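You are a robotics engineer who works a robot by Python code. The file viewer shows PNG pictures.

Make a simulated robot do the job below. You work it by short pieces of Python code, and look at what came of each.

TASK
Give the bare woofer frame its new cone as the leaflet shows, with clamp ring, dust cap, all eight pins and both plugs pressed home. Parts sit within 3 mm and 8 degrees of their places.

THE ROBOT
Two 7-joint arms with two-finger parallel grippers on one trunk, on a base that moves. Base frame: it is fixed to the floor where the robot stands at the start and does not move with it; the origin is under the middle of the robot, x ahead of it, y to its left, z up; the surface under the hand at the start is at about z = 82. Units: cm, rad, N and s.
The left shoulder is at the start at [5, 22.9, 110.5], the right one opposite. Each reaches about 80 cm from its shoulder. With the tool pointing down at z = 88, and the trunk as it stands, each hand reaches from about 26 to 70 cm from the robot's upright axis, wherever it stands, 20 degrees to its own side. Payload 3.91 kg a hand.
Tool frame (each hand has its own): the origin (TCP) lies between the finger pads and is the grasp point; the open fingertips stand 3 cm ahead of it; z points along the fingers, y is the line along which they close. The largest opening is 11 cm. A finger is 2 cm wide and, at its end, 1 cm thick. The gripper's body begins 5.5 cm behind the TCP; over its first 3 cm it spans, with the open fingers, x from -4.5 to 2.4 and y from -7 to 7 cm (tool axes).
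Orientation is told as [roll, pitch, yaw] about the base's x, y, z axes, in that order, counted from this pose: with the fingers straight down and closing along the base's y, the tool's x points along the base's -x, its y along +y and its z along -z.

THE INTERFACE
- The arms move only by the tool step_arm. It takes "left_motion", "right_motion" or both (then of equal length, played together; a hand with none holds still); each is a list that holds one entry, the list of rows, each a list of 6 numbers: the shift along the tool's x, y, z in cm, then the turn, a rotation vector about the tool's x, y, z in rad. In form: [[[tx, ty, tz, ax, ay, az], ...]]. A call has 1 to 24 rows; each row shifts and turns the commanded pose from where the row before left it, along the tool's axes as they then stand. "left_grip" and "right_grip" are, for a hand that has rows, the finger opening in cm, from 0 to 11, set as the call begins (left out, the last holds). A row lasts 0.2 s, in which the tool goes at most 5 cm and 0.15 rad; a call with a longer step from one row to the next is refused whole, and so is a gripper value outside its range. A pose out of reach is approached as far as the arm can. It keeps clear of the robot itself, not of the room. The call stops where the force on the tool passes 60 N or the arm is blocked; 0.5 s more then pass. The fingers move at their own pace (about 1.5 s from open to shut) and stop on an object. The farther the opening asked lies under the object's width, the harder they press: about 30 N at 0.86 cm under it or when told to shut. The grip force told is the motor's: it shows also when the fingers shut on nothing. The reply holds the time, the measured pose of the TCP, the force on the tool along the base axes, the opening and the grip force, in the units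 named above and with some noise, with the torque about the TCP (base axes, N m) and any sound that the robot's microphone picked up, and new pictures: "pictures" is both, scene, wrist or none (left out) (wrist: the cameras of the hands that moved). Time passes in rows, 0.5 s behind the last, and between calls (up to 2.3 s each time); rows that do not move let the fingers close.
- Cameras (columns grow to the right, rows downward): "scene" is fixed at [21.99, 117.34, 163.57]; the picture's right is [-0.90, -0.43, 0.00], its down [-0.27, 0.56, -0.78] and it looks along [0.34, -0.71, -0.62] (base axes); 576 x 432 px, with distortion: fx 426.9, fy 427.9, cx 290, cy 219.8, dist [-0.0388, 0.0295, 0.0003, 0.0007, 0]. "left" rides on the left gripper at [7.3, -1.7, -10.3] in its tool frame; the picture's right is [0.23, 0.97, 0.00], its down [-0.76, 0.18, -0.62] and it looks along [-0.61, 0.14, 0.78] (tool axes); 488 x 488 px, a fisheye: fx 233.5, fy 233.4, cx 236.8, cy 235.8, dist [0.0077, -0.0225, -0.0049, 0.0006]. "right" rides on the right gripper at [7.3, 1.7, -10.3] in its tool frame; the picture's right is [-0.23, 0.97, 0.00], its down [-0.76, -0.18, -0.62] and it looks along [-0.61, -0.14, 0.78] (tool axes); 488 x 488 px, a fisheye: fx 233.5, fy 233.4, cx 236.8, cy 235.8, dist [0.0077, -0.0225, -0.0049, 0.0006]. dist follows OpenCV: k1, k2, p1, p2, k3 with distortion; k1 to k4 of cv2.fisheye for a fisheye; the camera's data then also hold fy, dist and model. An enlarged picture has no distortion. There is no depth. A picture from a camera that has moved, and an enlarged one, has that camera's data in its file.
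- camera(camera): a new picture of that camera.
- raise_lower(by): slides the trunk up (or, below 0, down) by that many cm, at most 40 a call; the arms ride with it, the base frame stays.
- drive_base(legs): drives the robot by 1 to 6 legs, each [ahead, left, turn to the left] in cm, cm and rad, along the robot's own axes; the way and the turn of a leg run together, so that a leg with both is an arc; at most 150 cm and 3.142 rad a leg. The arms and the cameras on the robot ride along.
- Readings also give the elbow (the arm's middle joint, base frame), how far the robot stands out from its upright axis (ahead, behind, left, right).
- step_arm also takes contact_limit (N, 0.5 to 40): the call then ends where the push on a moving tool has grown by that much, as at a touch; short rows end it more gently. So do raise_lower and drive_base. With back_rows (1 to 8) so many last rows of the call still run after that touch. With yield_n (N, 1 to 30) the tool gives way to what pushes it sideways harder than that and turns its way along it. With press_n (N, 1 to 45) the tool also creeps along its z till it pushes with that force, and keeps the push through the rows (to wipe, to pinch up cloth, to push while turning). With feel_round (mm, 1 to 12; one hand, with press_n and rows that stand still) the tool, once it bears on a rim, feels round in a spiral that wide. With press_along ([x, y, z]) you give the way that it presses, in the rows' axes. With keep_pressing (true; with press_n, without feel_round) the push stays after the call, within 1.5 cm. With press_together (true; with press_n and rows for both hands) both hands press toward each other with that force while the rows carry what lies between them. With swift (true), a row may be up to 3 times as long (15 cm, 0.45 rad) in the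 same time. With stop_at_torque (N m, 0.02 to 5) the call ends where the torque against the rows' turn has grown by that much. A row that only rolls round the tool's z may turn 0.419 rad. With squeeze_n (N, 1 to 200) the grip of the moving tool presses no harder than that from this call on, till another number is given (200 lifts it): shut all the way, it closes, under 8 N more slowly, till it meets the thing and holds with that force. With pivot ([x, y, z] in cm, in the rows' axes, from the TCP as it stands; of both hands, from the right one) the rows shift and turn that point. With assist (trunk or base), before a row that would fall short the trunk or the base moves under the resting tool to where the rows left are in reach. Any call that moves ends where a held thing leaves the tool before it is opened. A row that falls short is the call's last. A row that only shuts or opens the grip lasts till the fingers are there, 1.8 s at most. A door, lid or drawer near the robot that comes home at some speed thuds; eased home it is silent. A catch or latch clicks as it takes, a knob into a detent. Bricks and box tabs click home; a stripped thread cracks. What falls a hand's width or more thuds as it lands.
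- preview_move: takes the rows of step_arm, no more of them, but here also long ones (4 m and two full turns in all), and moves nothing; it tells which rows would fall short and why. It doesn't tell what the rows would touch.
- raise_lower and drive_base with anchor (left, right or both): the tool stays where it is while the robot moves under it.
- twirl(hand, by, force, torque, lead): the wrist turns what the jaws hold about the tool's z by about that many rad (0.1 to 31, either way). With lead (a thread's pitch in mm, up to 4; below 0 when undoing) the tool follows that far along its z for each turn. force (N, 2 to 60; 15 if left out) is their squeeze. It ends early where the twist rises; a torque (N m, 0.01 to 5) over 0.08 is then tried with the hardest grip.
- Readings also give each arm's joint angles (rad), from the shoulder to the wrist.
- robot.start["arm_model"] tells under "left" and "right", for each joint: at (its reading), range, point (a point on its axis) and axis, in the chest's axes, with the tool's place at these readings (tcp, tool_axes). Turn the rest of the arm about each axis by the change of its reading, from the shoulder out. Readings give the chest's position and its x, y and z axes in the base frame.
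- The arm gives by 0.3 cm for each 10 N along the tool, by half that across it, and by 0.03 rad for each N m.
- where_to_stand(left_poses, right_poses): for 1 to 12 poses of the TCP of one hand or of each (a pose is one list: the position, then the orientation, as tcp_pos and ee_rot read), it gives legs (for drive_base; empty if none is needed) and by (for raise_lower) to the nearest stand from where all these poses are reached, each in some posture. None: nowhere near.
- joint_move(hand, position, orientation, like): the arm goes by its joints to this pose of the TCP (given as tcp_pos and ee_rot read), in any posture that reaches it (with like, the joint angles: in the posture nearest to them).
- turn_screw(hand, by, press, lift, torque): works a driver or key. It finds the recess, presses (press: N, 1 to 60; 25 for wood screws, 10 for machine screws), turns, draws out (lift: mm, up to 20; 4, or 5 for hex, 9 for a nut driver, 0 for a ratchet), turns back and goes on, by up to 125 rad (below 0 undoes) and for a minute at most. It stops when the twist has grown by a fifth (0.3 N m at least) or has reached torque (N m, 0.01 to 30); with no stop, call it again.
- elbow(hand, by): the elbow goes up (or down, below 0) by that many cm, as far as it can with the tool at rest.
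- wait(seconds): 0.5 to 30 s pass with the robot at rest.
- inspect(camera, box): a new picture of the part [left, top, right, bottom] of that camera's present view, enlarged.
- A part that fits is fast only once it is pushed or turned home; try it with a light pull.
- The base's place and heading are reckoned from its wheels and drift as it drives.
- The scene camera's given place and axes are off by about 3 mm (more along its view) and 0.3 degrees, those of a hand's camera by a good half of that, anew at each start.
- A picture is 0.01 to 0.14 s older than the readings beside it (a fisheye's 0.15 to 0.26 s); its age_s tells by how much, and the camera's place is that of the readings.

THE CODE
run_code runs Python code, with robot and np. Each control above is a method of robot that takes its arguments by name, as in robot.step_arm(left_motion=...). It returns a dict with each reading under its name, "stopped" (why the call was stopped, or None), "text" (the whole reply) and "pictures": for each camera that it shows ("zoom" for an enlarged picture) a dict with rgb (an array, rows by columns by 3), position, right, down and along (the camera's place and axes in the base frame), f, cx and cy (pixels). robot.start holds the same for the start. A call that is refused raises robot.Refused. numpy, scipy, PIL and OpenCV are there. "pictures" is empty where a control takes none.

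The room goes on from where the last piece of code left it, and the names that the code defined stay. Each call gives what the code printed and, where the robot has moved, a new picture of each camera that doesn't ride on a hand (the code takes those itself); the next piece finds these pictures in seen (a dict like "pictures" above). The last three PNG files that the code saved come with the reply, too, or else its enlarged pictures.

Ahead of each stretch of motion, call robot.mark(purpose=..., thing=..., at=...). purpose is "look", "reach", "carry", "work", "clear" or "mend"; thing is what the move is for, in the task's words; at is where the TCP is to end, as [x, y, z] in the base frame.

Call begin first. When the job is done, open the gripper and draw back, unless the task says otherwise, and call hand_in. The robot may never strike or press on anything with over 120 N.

Request:
begin()

```text
The code runs in /workdir/runs/start0.
time: 0.0
left_tcp_pos: [45.7, 11.99, 117.32]
left_ee_rot: [-0.001, 0.001, -0.001]
left_contact_force: [-0.6, 0.3, 0.7]
left_wrist_torque: [0.03, 0.01, 0.01]
left_finger_gap: 10.99
left_finger_force: 0.1
left_joint angles: [2.005, 0.447, -1.365, 1.391, -1.223, 2.011, -2.079]
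left_elbow: [31.29, 34.65, 122.91]
right_tcp_pos: [40.95, -20.44, 114.0]
right_ee_rot: [-0.001, -0.001, -0.002]
right_contact_force: [-0.5, -0.6, -0.1]
right_wrist_torque: [0.07, 0.04, 0.01]
right_finger_gap: 11.02
right_finger_force: 0.0
right_joint angles: [1.95, 0.775, -1.326, 1.735, 1.953, -2.011, 1.082]
right_elbow: [26.84, -43.15, 119.6]
trunk travel left (down, up): [-32.5, 17.8]
robot x, y, heading: [0.13, 0.33, 0.004]
stands out: [50.3, 29.5, 41.4, 50.0]
chest position: [0.06, 0.08, 110.52]
chest axes: [[1.0, 0.0, 0.0], [0.0, 1.0, 0.0], [0.0, 0.0, 1.0]]
at 0 s; pictures: scene
```

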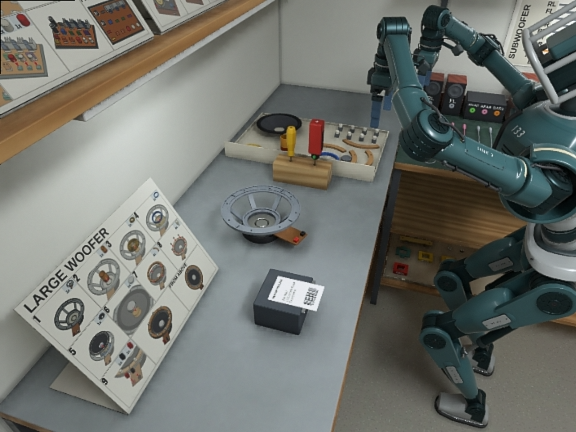

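```python
from PIL import Image
def save(p,name):
    Image.fromarray(p['rgb']).save(name)
print(robot.start.keys())
r=robot.inspect(camera='scene',box=[10,170,230,420]); z=r['pictures']['zoom']; print(z['rgb'].shape, {k:v for k,v in z.items() if k!='rgb'}); save(z,'a.png')
r=robot.inspect(camera='scene',box=[215,95,400,200]); save(r['pictures']['zoom'],'b.png')
r=robot.inspect(camera='scene',box=[210,170,320,255]); save(r['pictures']['zoom'],'c.png')
```

```text
dict_keys(['stopped', 'text', 'time', 'left_tcp_pos', 'left_ee_rot', 'left_contact_force', 'left_wrist_torque', 'left_finger_gap', 'left_finger_force', 'left_joint angles', 'left_elbow', 'right_tcp_pos', 'right_ee_rot', 'right_contact_force', 'right_wrist_torque', 'right_finger_gap', 'right_finger_force', 'right_joint angles', 'right_elbow', 'trunk travel left (down, up)', 'robot x, y, heading', 'stands out', 'chest position', 'chest axes', 'pictures', 'arm_model'])
(435, 576, 3) {'position': array([ 21.99, 117.34, 163.57]), 'right': array([-0.9008, -0.4342,  0.    ]), 'down': array([-0.2699,  0.5599, -0.7833]), 'along': array([ 0.3401, -0.7057, -0.6216]), 'f': 735.0, 'cx': 506.6, 'cy': 86.6, 'age_s': 0.052}
at 0 s; pictures: a.png, b.png, c.png
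```

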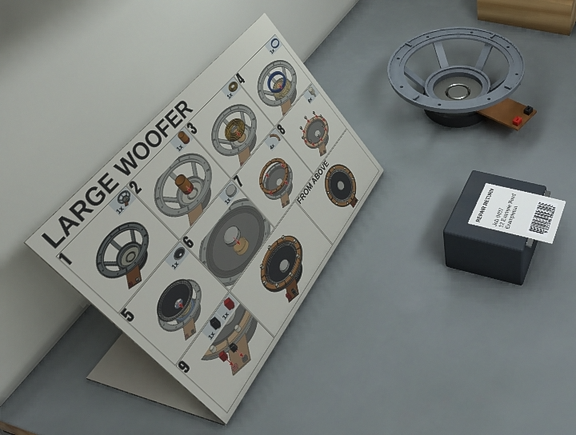

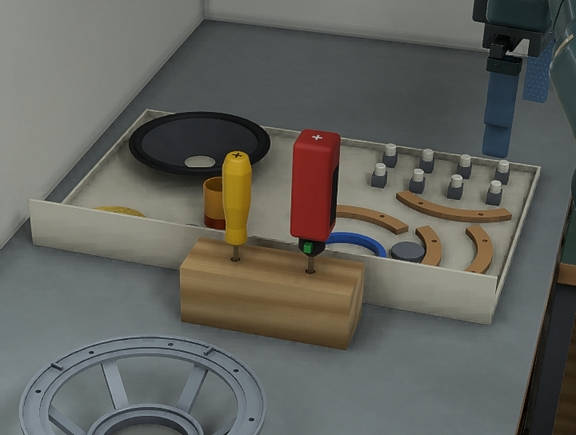

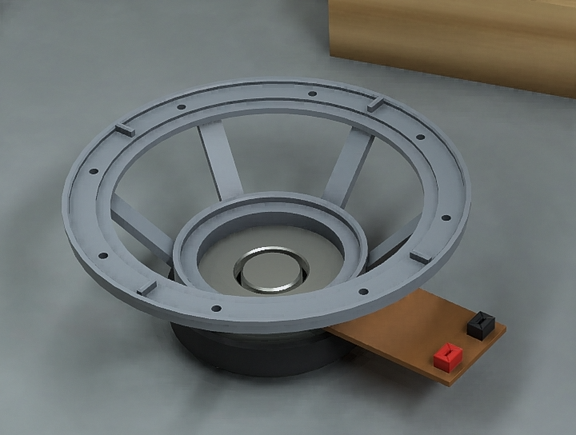

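```python
import cv2
def zoom(cam,box,name=None,scale=1):
    r=robot.inspect(camera=cam,box=[int(b) for b in box]); z=r['pictures']['zoom']
    if name:
        im=Image.fromarray(z['rgb'])
        if scale!=1: im=im.resize((int(im.width*scale),int(im.height*scale)),Image.LANCZOS)
        im.save(name)
    return z
zoom('scene',[35,260,125,340],'a.png',1.6);zoom('scene',[100,195,190,275],'b.png',1.6);zoom('scene',[70,310,160,400],'c.png',1.6)
```

```text
at 0 s; pictures: a.png, b.png, c.png
```

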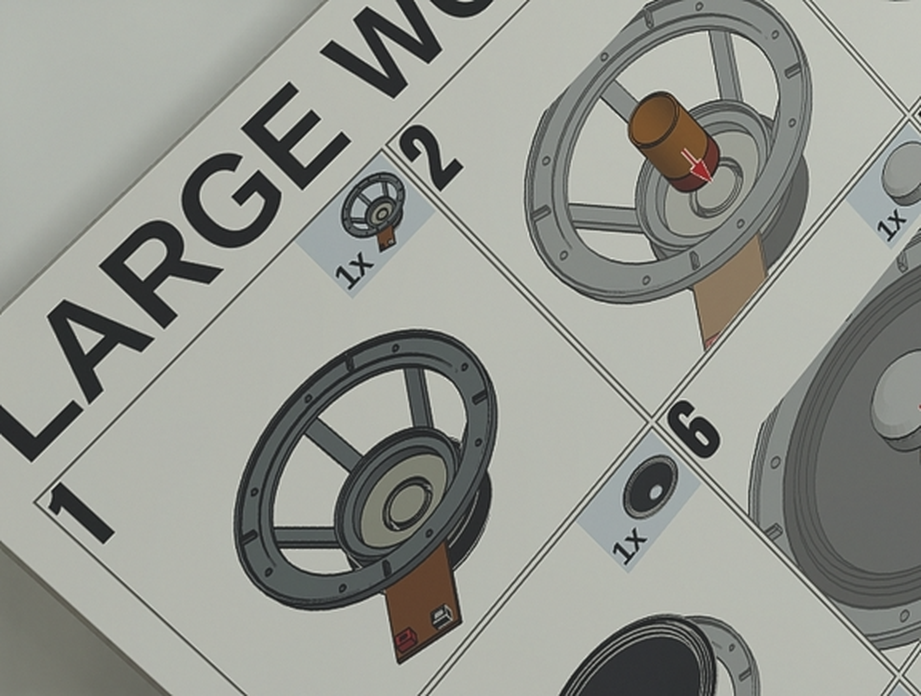

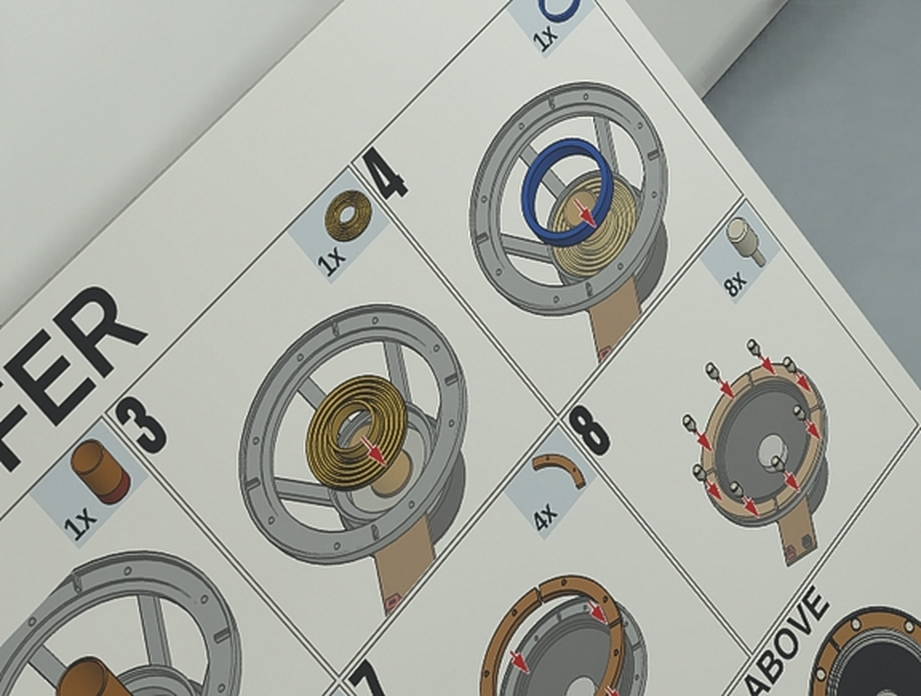

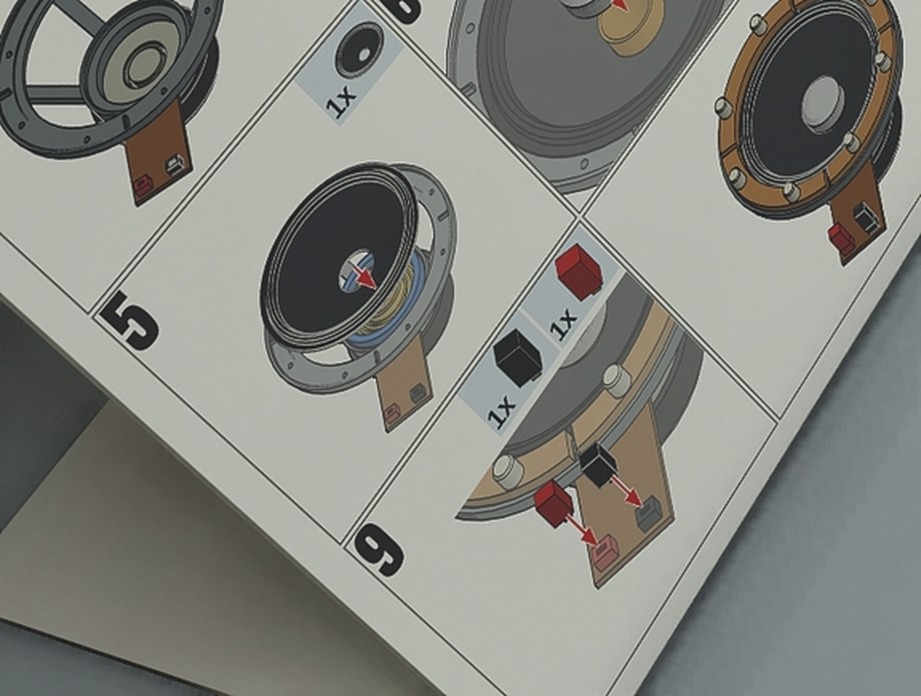

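```python
L0=robot.camera(camera='left')['pictures']['left']; R0=robot.camera(camera='right')['pictures']['right']
def big(p,name,s=2):
    im=Image.fromarray(p['rgb']); im.resize((int(im.width*s),int(im.height*s)),Image.LANCZOS).save(name)
big(L0,'a.png');big(R0,'b.png')
print({k:v for k,v in L0.items() if k!='rgb'})
print({k:v for k,v in R0.items() if k!='rgb'})
print({k:v for k,v in robot.start['pictures']['scene'].items() if k!='rgb'})
print(robot.start['arm_model'])
zoom('scene',[130,225,220,305],'c.png',1.6)
```

```text
{'position': array([ 38.37,  10.37, 127.62]), 'right': array([-0.2276,  0.9738,  0.0011]), 'down': array([0.7616, 0.1773, 0.6233]), 'along': array([ 0.6068,  0.1427, -0.782 ]), 'f': 233.5, 'cx': 236.8, 'cy': 235.8, 'fy': 233.4, 'dist': array([ 0.0077, -0.0225, -0.0049,  0.0006]), 'model': 'fisheye', 'age_s': 0.183}
{'position': array([ 33.54, -18.74, 124.46]), 'right': array([2.277e-01, 9.737e-01, 5.000e-04]), 'down': array([ 0.7623, -0.1786,  0.6221]), 'along': array([ 0.6059, -0.1413, -0.783 ]), 'f': 233.5, 'cx': 236.8, 'cy': 235.8, 'fy': 233.4, 'dist': array([ 0.0077, -0.0225, -0.0049,  0.0006]), 'model': 'fisheye', 'age_s': 0.234}
{'position': array([ 21.99, 117.34, 163.57]), 'right': array([-0.9008, -0.4342,  0.    ]), 'down': array([-0.2699,  0.5599, -0.7833]), 'along': array([ 0.3401, -0.7057, -0.6216]), 'f': 426.9, 'cx': 290.0, 'cy': 219.8, 'fy': 427.9, 'dist': array([-0.0388,  0.0295,  0.0003,  0.0007,  0.    ]), 'model': 'radial', 'age_s': 0.052}
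{'left': {'at': [2.00486, 0.4475, -1.36502, 1.3905, -1.22435, 2.00992, -2.07921], 'range': [[-1.15192, 2.96706], [-0.40143, 2.56563], [-2.56563, 2.56563], [0.03491, 2.51327], [-2.86234, 2.86234], [-2.00713, 2.00713], [-3.00197, 3.00197]], 'point': [[5.0, 16.46, 0.0], [5.0, 22.9, 0.0], [12.61, 26.92, 3.53], [30.95, 34.55, 12.48], [36.68, 28.13, 17.18], [45.66, 12.0, 25.86], [45.66, 11.99, 20.36]], 'axis': [[0.0, -1.0, 0.0], [-0.4206, 0.0, 0.9073], [-0.8179, -0.4327, -0.3791], [0.4919, -0.1842, -0.8509], [-0.4401, 0.7907, -0.4256], [0.8736, 0.4866, 0.0005], [-0.0007, 0.0001, 1.0]], 'slides': [False, False, False, False, False, False, False], 'tcp': [45.67, 11.99, 6.86], 'tool_axes': [[-1.0, 0.0002, -0.0007], [0.0002, 1.0, -0.0001], [0.0007, -0.0001, -1.0]]}, 'right': {'at': [1.94866, 0.7744, -1.3268, 1.73468, 1.95372, -2.0101, 1.0821], 'range': [[-1.15192, 2.96706], [-0.40143, 2.56563], [-2.56563, 2.56563], [0.03491, 2.51327], [-2.86234, 2.86234], [-2.00713, 2.00713], [-3.00197, 3.00197]], 'point': [[5.0, -16.46, 0.0], [5.0, -22.9, 0.0], [11.18, -29.4, 2.45], [26.68, -43.19, 9.13], [32.26, -36.68, 13.89], [40.94, -20.39, 22.57], [40.94, -20.39, 17.07]], 'axis': [[0.0, -1.0, 0.0], [0.369, 0.0, -0.9294], [0.6644, -0.6993, 0.2638], [-0.5151, -0.1727, 0.8396], [0.4259, 0.7985, 0.4255], [0.8824, -0.4704, -0.0004], [-0.0002, 0.0004, -1.0]], 'slides': [False, False, False, False, False, False, False], 'tcp': [40.94, -20.38, 3.57], 'tool_axes': [[-1.0, 0.0011, 0.0002], [0.0011, 1.0, 0.0004], [-0.0002, 0.0004, -1.0]]}}
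at 0 s; pictures: a.png, b.png, c.png
```

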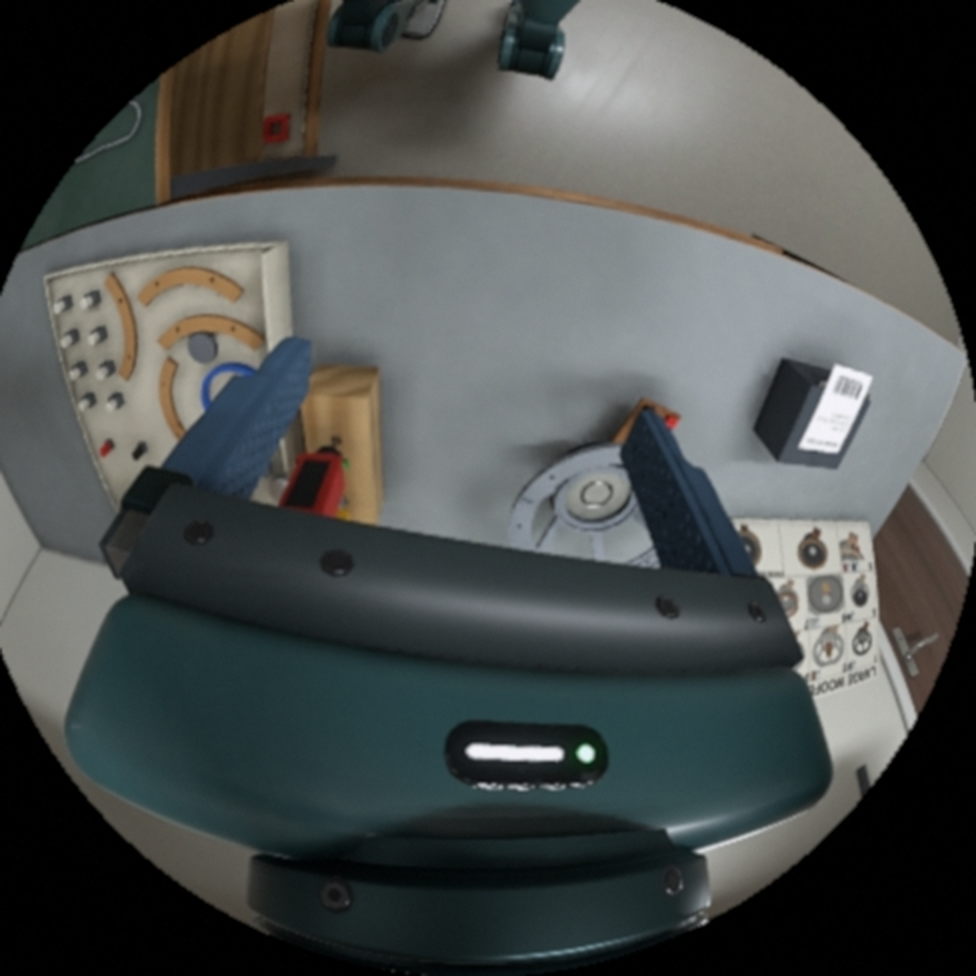

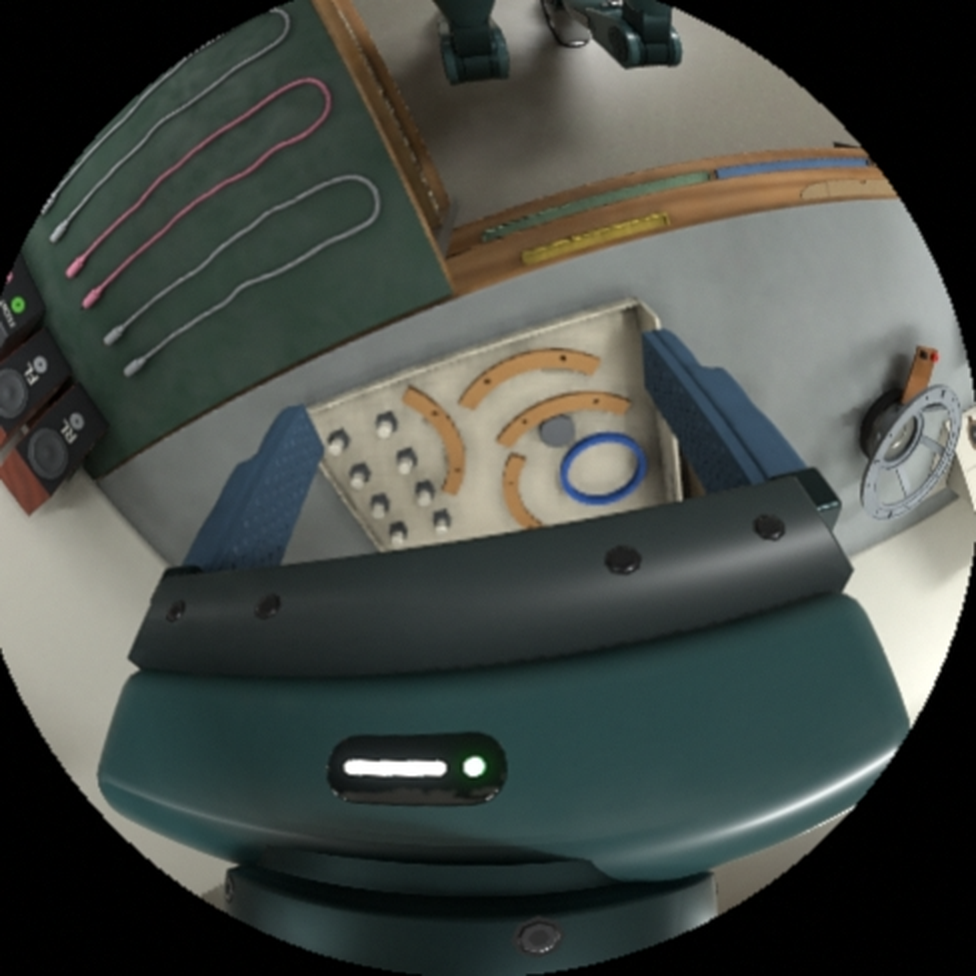

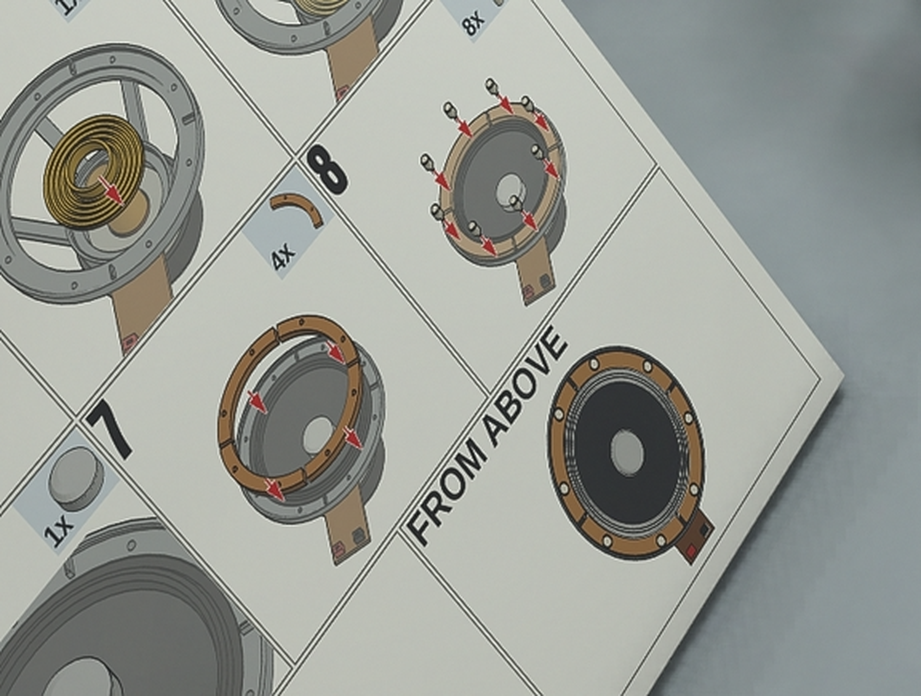

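```python
from scipy.spatial.transform import Rotation as Rot
np.set_printoptions(precision=3,suppress=True,linewidth=160)
def camR(p):
    R=np.array([p['right'],p['down'],p['along']],float)
    U,_,Vt=np.linalg.svd(R); return U@Vt
def proj(p,P):
    P=np.atleast_2d(np.asarray(P,float)); c=(P-p['position'])@camR(p).T
    m=p.get('model'); fx=p['f']; fy=p.get('fy',fx)
    if m=='fisheye':
        r=np.hypot(c[:,0],c[:,1])+1e-12; th=np.arctan2(r,c[:,2]); k=p['dist']
        td=th*(1+k[0]*th**2+k[1]*th**4+k[2]*th**6+k[3]*th**8)
        x=td*c[:,0]/r; y=td*c[:,1]/r
    else:
        x=c[:,0]/c[:,2]; y=c[:,1]/c[:,2]
        if m=='radial':
            k1,k2,p1,p2,k3=p['dist']; r2=x*x+y*y; d=1+k1*r2+k2*r2**2+k3*r2**3
            x,y=x*d+2*p1*x*y+p2*(r2+2*x*x), y*d+p1*(r2+2*y*y)+2*p2*x*y
    return np.stack([fx*x+p['cx'],fy*y+p['cy']],1)
def ray(p,uv):
    uv=np.atleast_2d(np.asarray(uv,float)); m=p.get('model'); fx=p['f']; fy=p.get('fy',fx)
    x=(uv[:,0]-p['cx'])/fx; y=(uv[:,1]-p['cy'])/fy
    if m=='fisheye':
        td=np.hypot(x,y)+1e-12; th=td.copy(); k=p['dist']
        for _ in range(30): th=td/(1+k[0]*th**2+k[1]*th**4+k[2]*th**6+k[3]*th**8)
        c=np.stack([np.sin(th)*x/td,np.sin(th)*y/td,np.cos(th)],1)
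    else:
        if m=='radial':
            K=np.eye(3); u=cv2.undistortPoints(np.stack([x,y],1)[:,None],K,np.array(p['dist']))[:,0]; x,y=u[:,0],u[:,1]
        c=np.stack([x,y,np.ones_like(x)],1); c/=np.linalg.norm(c,axis=1)[:,None]
    return c@camR(p)
def onz(p,uv,z):
    d=ray(p,uv); t=(z-p['position'][2])/d[:,2]; return p['position']+d*t[:,None]
def tri(obs):
    A=np.zeros((3,3)); b=np.zeros(3)
    for p,uv in obs:
        d=ray(p,uv)[0]; M=np.eye(3)-np.outer(d,d); A+=M; b+=M@p['position']
    X=np.linalg.solve(A,b)
    return X,[float(np.linalg.norm(np.cross(X-p['position'],ray(p,uv)[0]))) for p,uv in obs]
S0=robot.start['pictures']['scene']
# leaflet corners in the first zoom
z1=zoom('scene',[10,170,230,420])
cs=np.array([[25,241],[267,13],[384,171],[228,424]],float)
d=ray(z1,cs)
# plane from rectangle
n1=np.cross(np.cross(d[0],d[1]),np.cross(d[3],d[2])); n2=np.cross(np.cross(d[0],d[3]),np.cross(d[1],d[2]))
n=np.cross(n1,n2); n/=np.linalg.norm(n)
P2=onz(z1,cs[2],82.3)[0]
C=np.array([z1['position']+di*((P2-z1['position'])@n)/(di@n) for di in d]); print(C)
ex=C[1]-C[0]; ey=C[3]-C[0]
def panel(u0,u1,v0,v1,W=900):
    H=int(W*(v1-v0)*np.linalg.norm(ey)/((u1-u0)*np.linalg.norm(ex)))
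    uu,vv=np.meshgrid(np.linspace(u0,u1,W),np.linspace(v0,v1,H))
    P=C[0]+uu.reshape(-1,1)*ex+vv.reshape(-1,1)*ey
    q=proj(S0,P); z=zoom('scene',[q[:,0].min()-2,q[:,1].min()-2,q[:,0].max()+3,q[:,1].max()+3])
    q=proj(z,P).astype(np.float32).reshape(H,W,2)
    return cv2.remap(z['rgb'],q[...,0],q[...,1],cv2.INTER_CUBIC)
vs=[0.12,0.40,0.69,0.98]; us=[0.02,0.26,0.5,0.74,0.98]
for i,nm in enumerate('abc'):
    ims=[panel(us[j],us[j+1],vs[i],vs[i+1],600) for j in range(4)]
    h=min(im.shape[0] for im in ims); ims=[im[:h] for im in ims]
    Image.fromarray(np.vstack([np.hstack(ims[:2]),np.hstack(ims[2:])])).save(nm+'.png')
```

```text
[[ 81.76   96.574 109.787]
 [ 88.578  54.844 108.837]
 [ 74.459  52.357  82.3  ]
 [ 67.64   94.088  83.25 ]]
at 0 s; pictures: a.png, b.png, c.png
```

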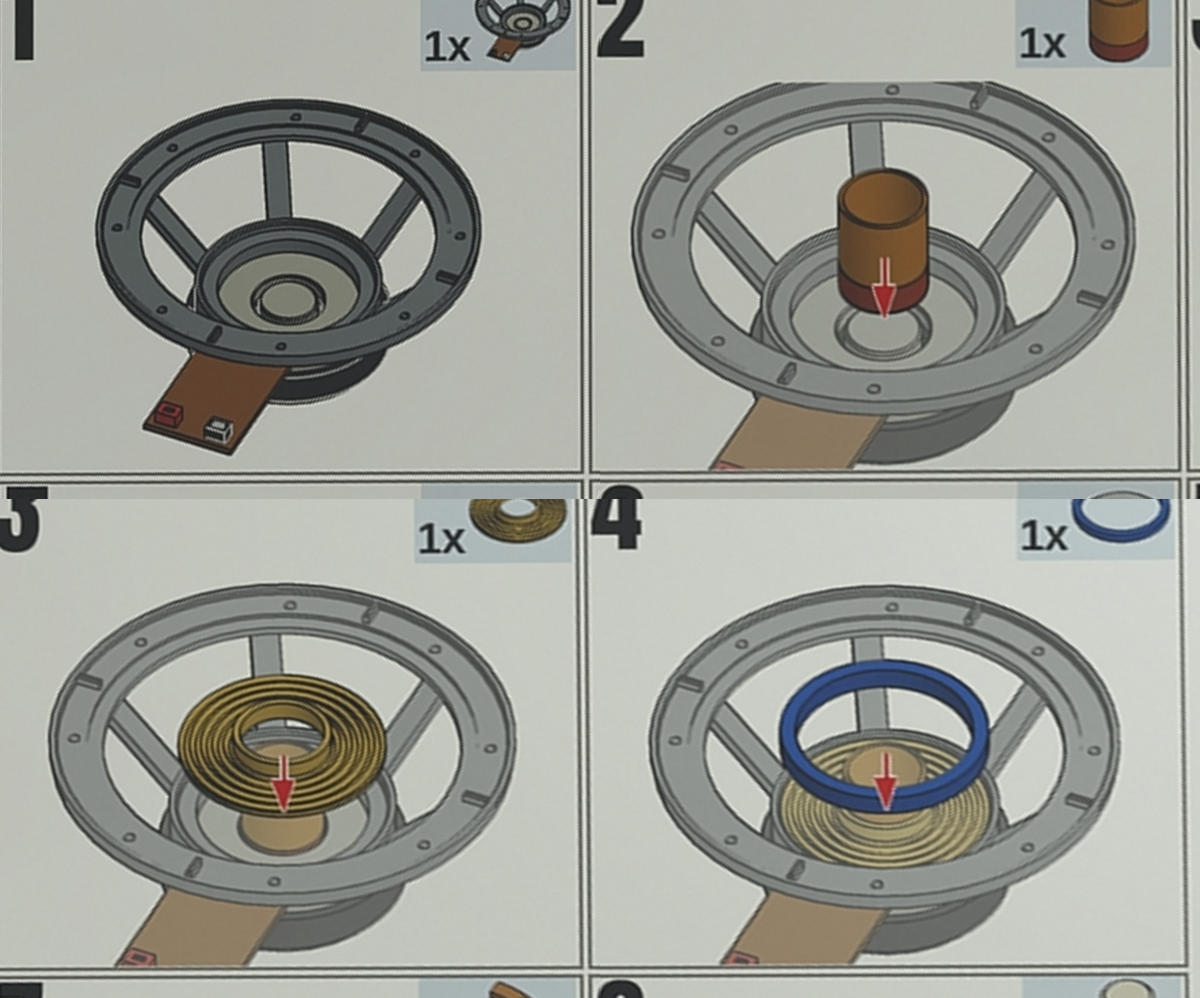

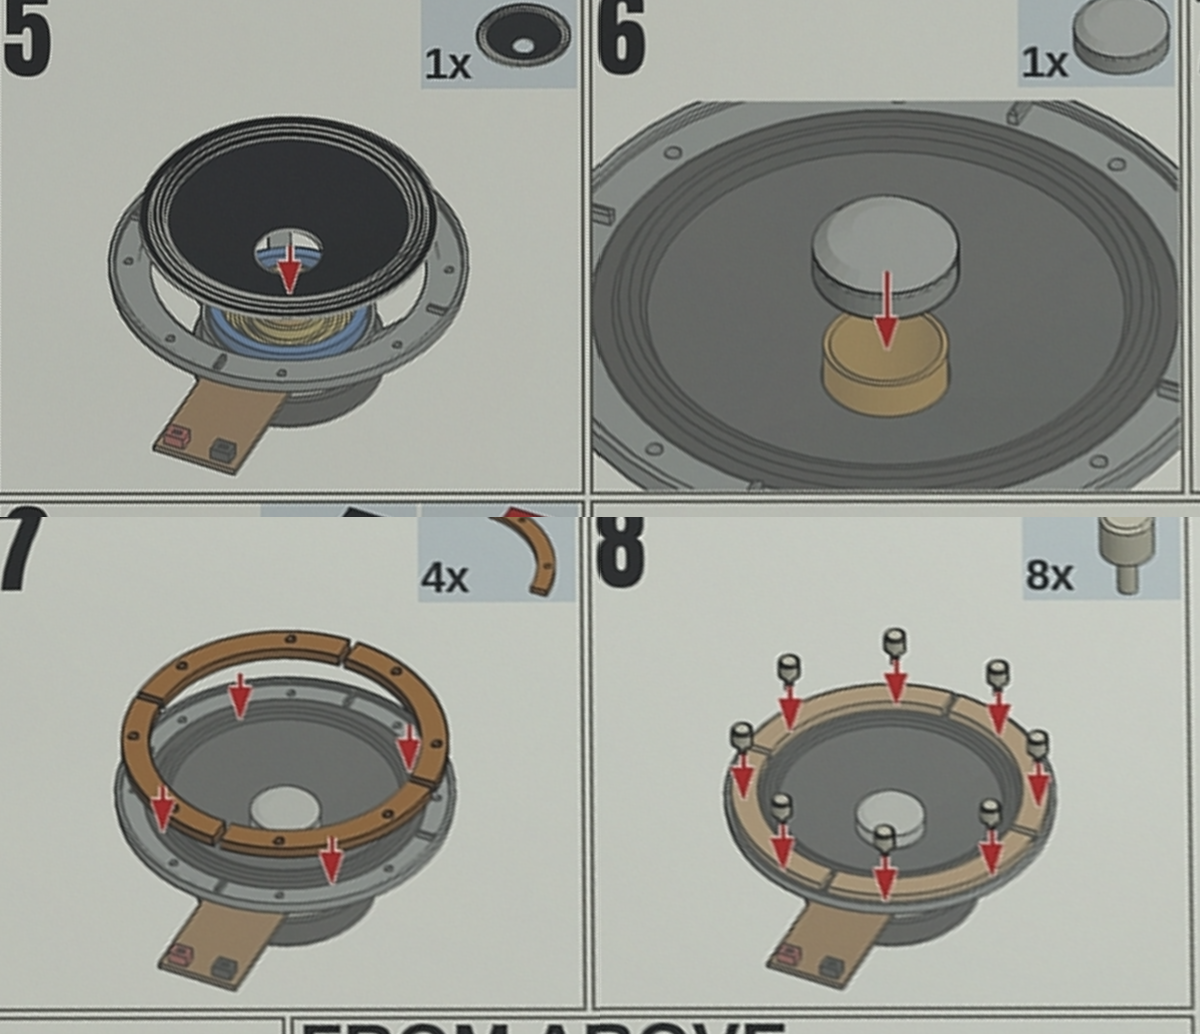

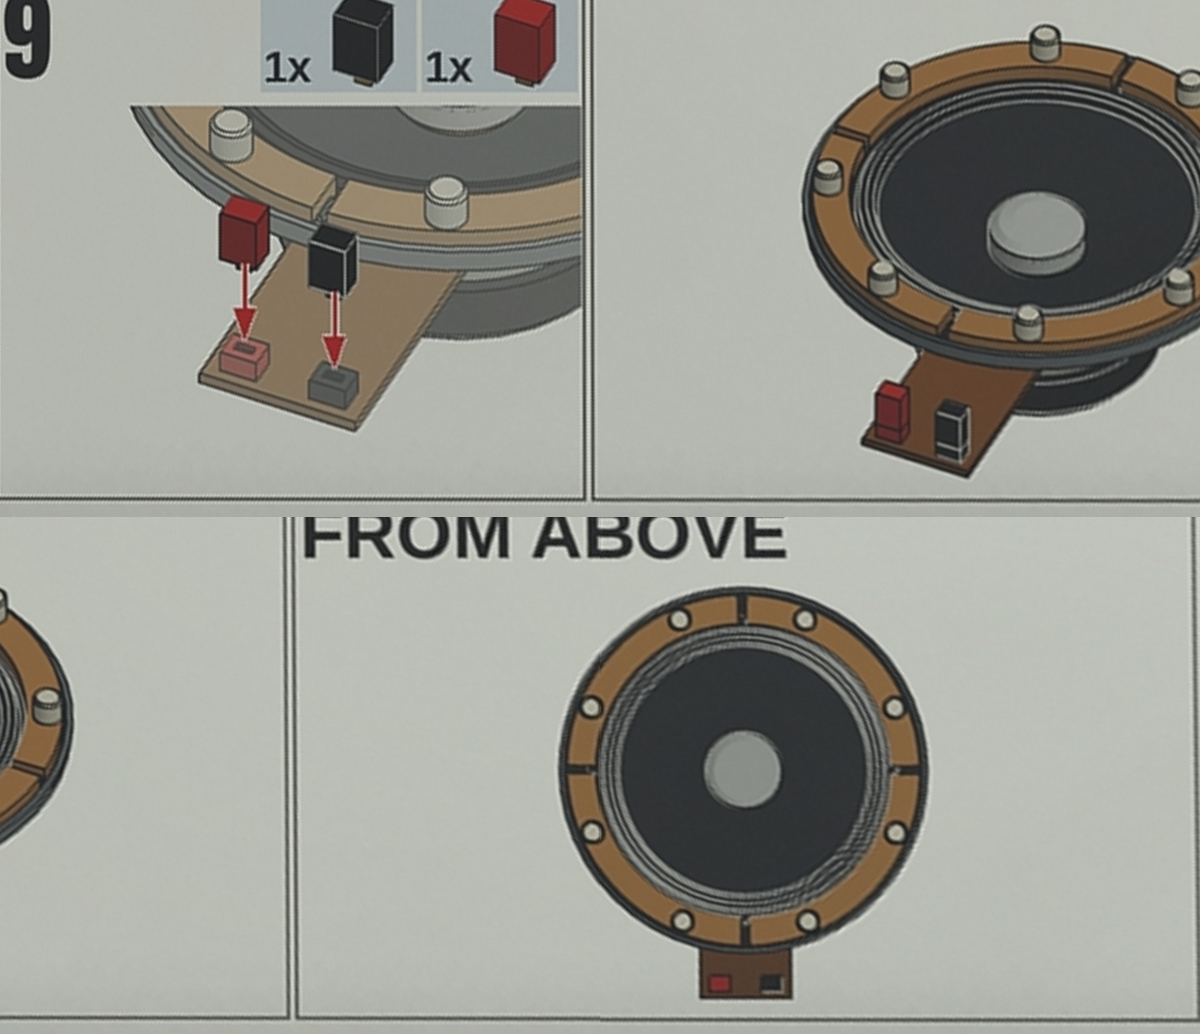

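```python
zLt=zoom('left',[15,110,165,260],'a.png',2); zRt=zoom('right',[145,135,350,290],'b.png',2); zLf=zoom('left',[245,190,350,295],'c.png',2)
for z in (zLt,zRt,zLf): print(z['rgb'].shape,{k:v for k,v in z.items() if k!='rgb'})
```

```text
(488, 488, 3) {'position': array([ 38.37,  10.37, 127.62]), 'right': array([-0.228,  0.974,  0.001]), 'down': array([0.762, 0.177, 0.623]), 'along': array([ 0.607,  0.143, -0.782]), 'f': 211.9, 'cx': 454.2, 'cy': 454.2, 'age_s': 0.183}
(488, 488, 3) {'position': array([ 33.54, -18.74, 124.46]), 'right': array([0.228, 0.974, 0.001]), 'down': array([ 0.762, -0.179,  0.622]), 'along': array([ 0.606, -0.141, -0.783]), 'f': 482.0, 'cx': 214.3, 'cy': 303.6, 'age_s': 0.234}
(488, 488, 3) {'position': array([ 38.37,  10.37, 127.62]), 'right': array([-0.228,  0.974,  0.001]), 'down': array([0.762, 0.177, 0.623]), 'along': array([ 0.607,  0.143, -0.782]), 'f': 967.9, 'cx': -34.4, 'cy': 211.8, 'age_s': 0.183}
at 0 s; pictures: a.png, b.png, c.png
```

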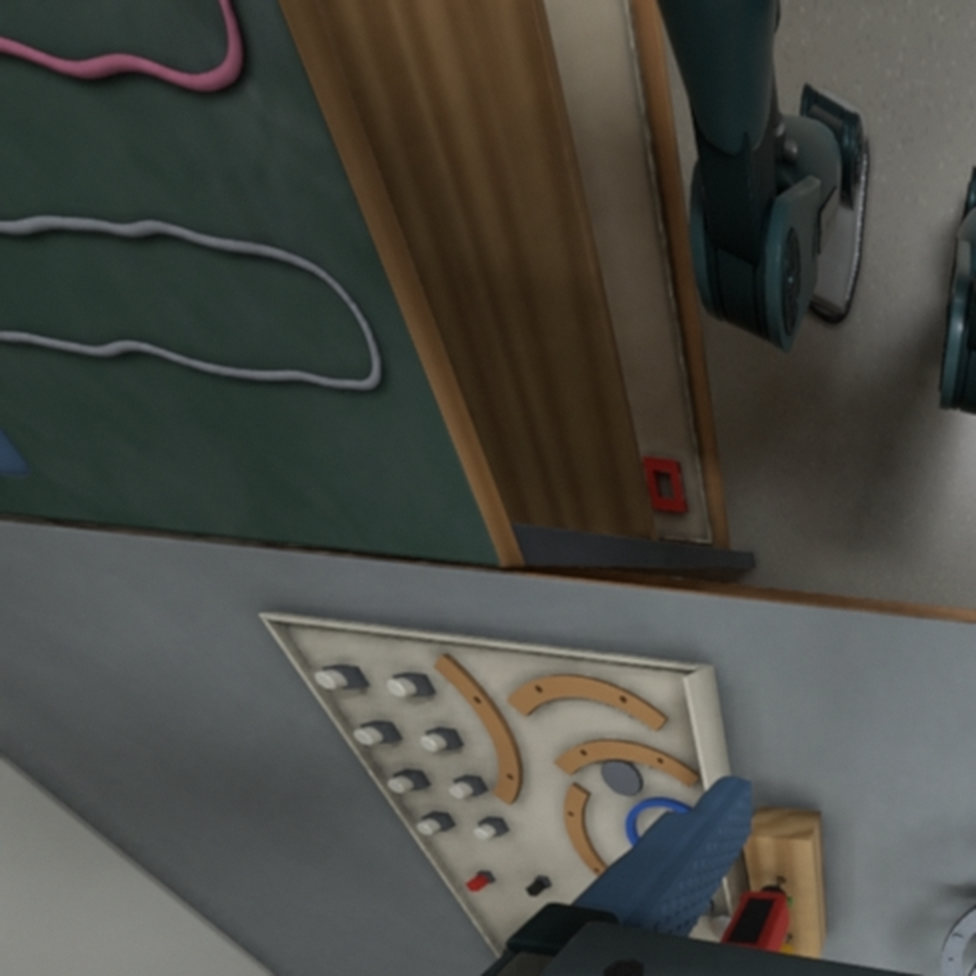

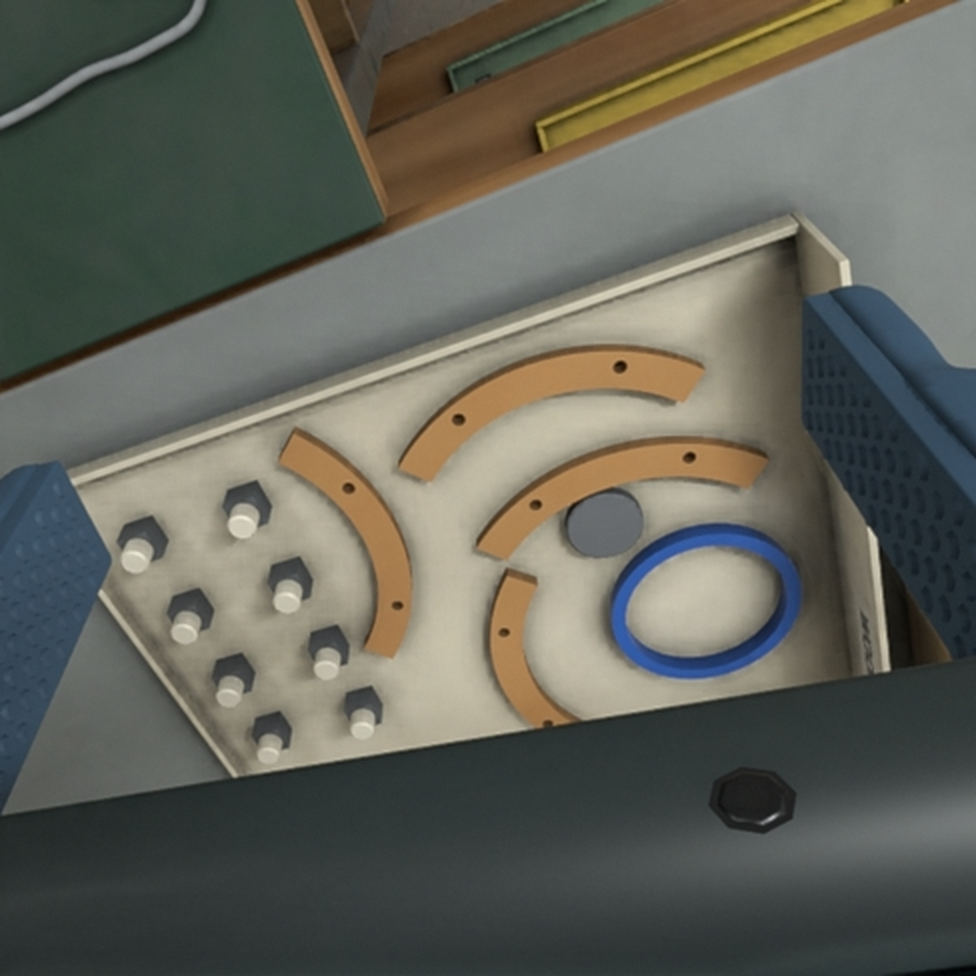

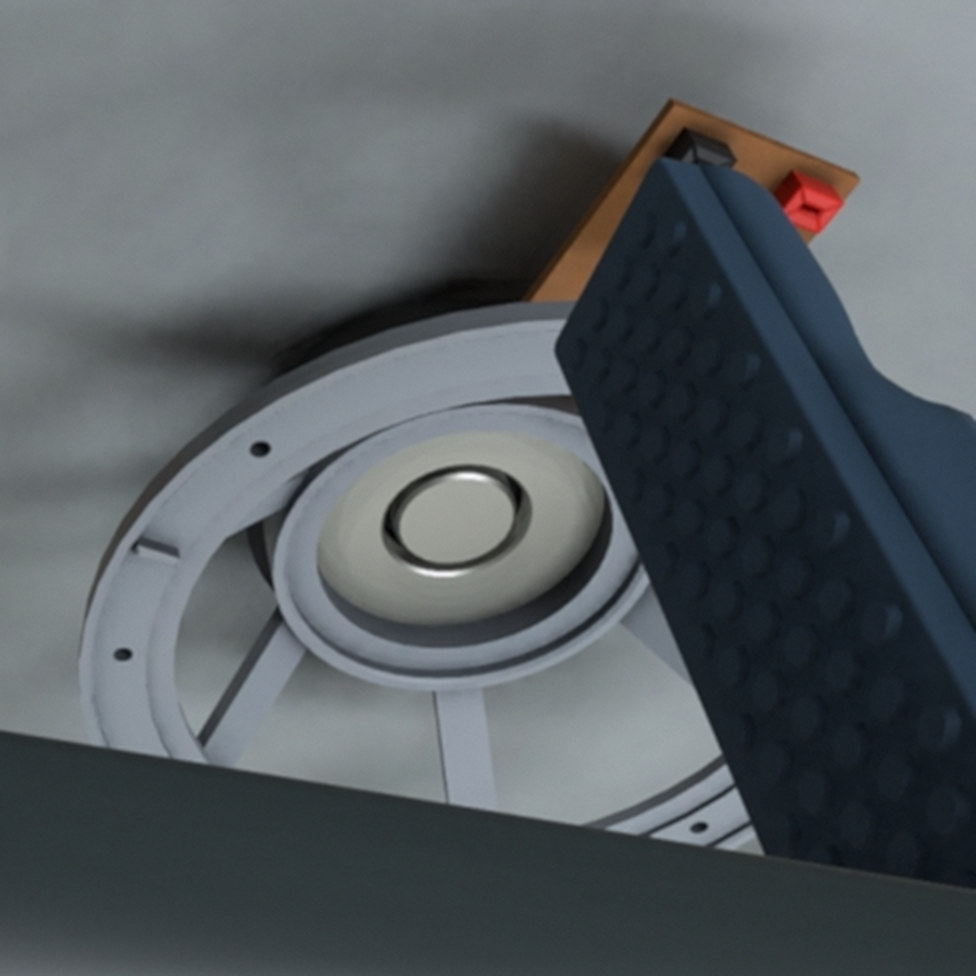

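```python
def full(cam):
    return robot.camera(camera=cam)['pictures'][cam]
def ortho_from(p,x0,x1,y0,y1,z,s):
    # picture: up = +x, left = +y ; s px per cm
    H=int(round((x1-x0)*s)); W=int(round((y1-y0)*s))
    cc,rr=np.meshgrid(np.arange(W),np.arange(H))
    P=np.stack([x1-rr.ravel()/s,y1-cc.ravel()/s,np.full(H*W,z)],1)
    q=proj(p,P).astype(np.float32).reshape(H,W,2)
    return cv2.remap(p['rgb'],q[...,0],q[...,1],cv2.INTER_CUBIC)
def grid(im,x0,x1,y0,y1,s,step):
    im=im.copy(); ov=im.copy()
    for x in np.arange(np.ceil(x0/step)*step,x1,step):
        r=int(round((x1-x)*s)); cv2.line(ov,(0,r),(im.shape[1],r),(0,255,255),1); cv2.putText(im,'%g'%round(x,2),(2,r-2),0,0.45,(255,255,0),1); cv2.putText(ov,'%g'%round(x,2),(2,r-2),0,0.45,(255,255,0),1)
    for y in np.arange(np.ceil(y0/step)*step,y1,step):
        c=int(round((y1-y)*s)); cv2.line(ov,(c,0),(c,im.shape[0]),(0,255,255),1); cv2.putText(im,'%g'%round(y,2),(c+2,12),0,0.45,(255,255,0),1); cv2.putText(ov,'%g'%round(y,2),(c+2,12),0,0.45,(255,255,0),1)
    return cv2.addWeighted(im,0.72,ov,0.28,0)
def zoom_on(cam,pf,P,pad=2):
    q=proj(pf,P); H,W=pf['rgb'].shape[:2]
    b=[max(0,q[:,0].min()-pad),max(0,q[:,1].min()-pad),min(W-1,q[:,0].max()+pad+1),min(H-1,q[:,1].max()+pad+1)]
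    return zoom(cam,b)
def ortho(cam,pf,x0,x1,y0,y1,z,s,step=None,name=None):
    P=np.array([[x,y,z] for x in np.linspace(x0,x1,5) for y in np.linspace(y0,y1,5)])
    zz=zoom_on(cam,pf,P)
    im=ortho_from(zz,x0,x1,y0,y1,z,s)
    if step: im=grid(im,x0,x1,y0,y1,s,step)
    if name: Image.fromarray(im).save(name)
    return im,zz
Image.fromarray(grid(ortho_from(S0,15,100,-55,75,82,9),15,100,-55,75,9,5)).save('a.png')
Image.fromarray(grid(ortho_from(L0,15,100,-55,75,82,9),15,100,-55,75,9,5)).save('b.png')
_=ortho('right',R0,30,66,-42,-2,82.4,26,2,'c.png')
```

```text
at 0 s; pictures: a.png, b.png, c.png
```

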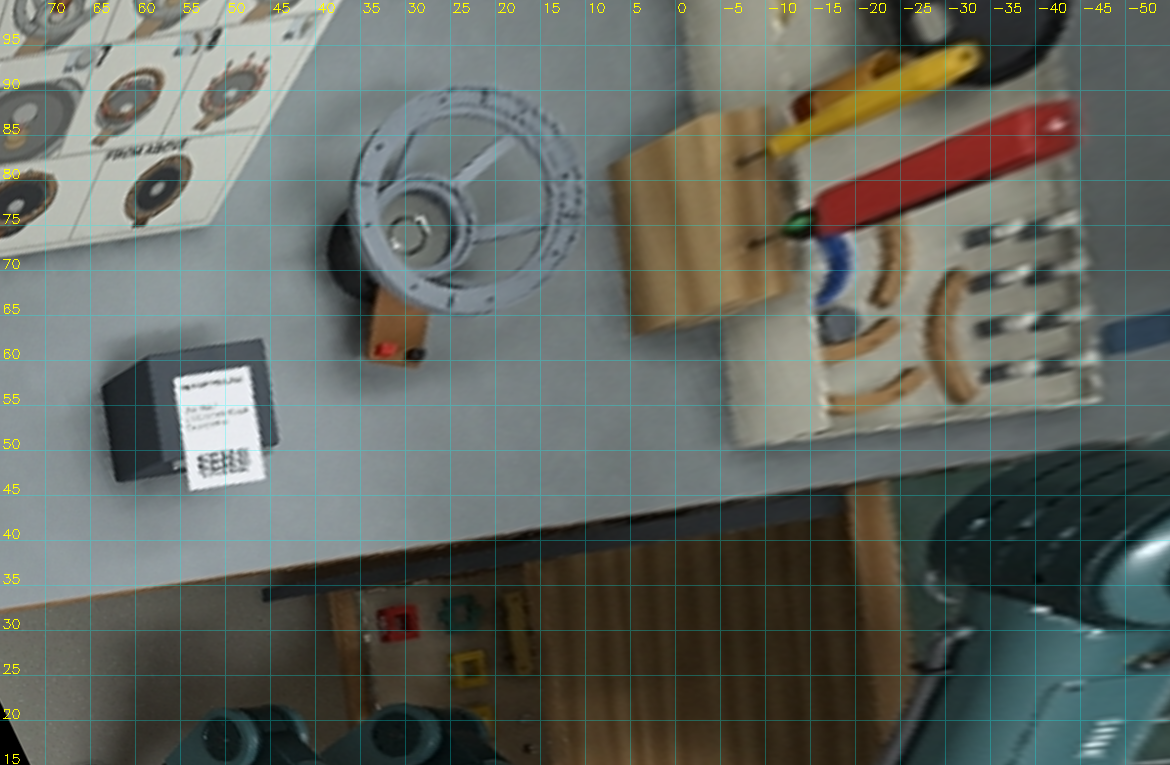

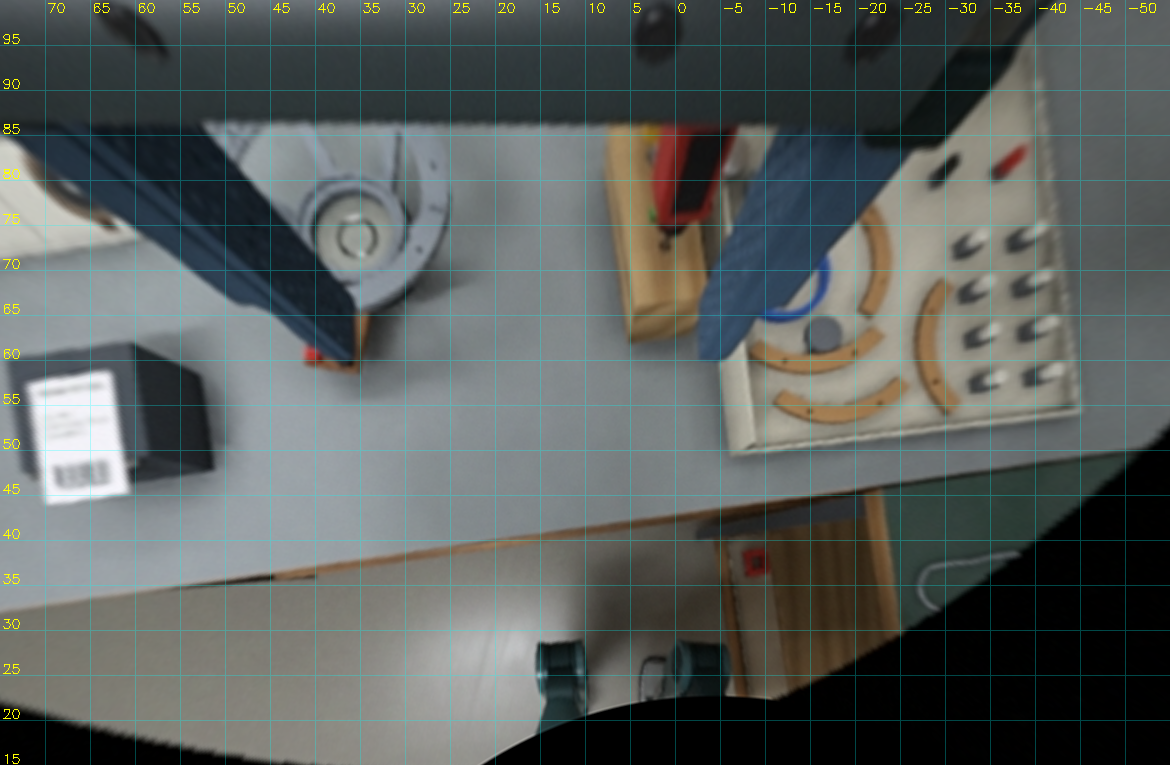

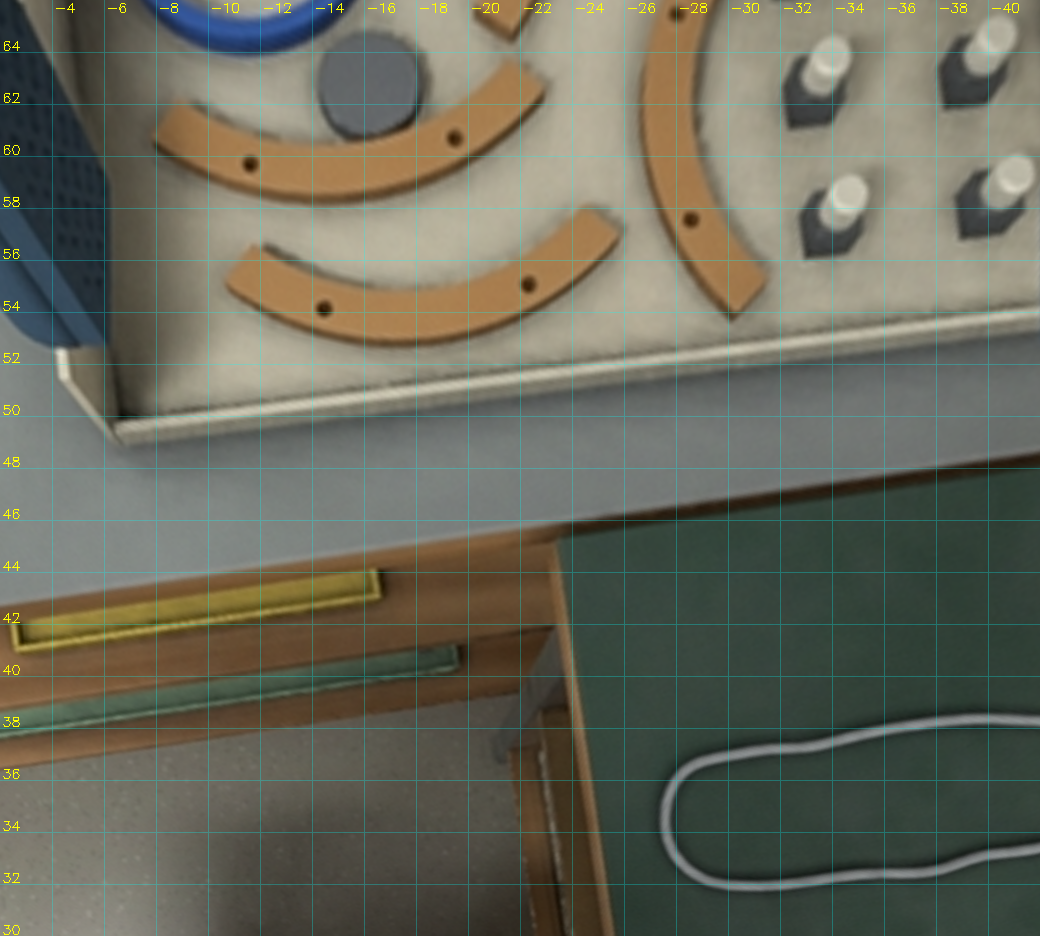

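```python
zc=zoom('scene',[225,105,321,177],'a.png',2); zp=zoom('scene',[300,112,396,184],'b.png',2); zl=zoom('scene',[340,170,576,432],'c.png',2)
for z in (zc,zp,zl): print(z['rgb'].shape,{k:v for k,v in z.items() if k in('f','cx','cy')})
```

```text
(435, 576, 3) {'f': 2551.5, 'cx': 390.2, 'cy': 688.9}
(435, 576, 3) {'f': 2549.4, 'cx': -59.6, 'cy': 646.8}
(435, 576, 3) {'f': 702.8, 'cx': 91.4, 'cy': 82.7}
at 0 s; pictures: a.png, b.png, c.png
```

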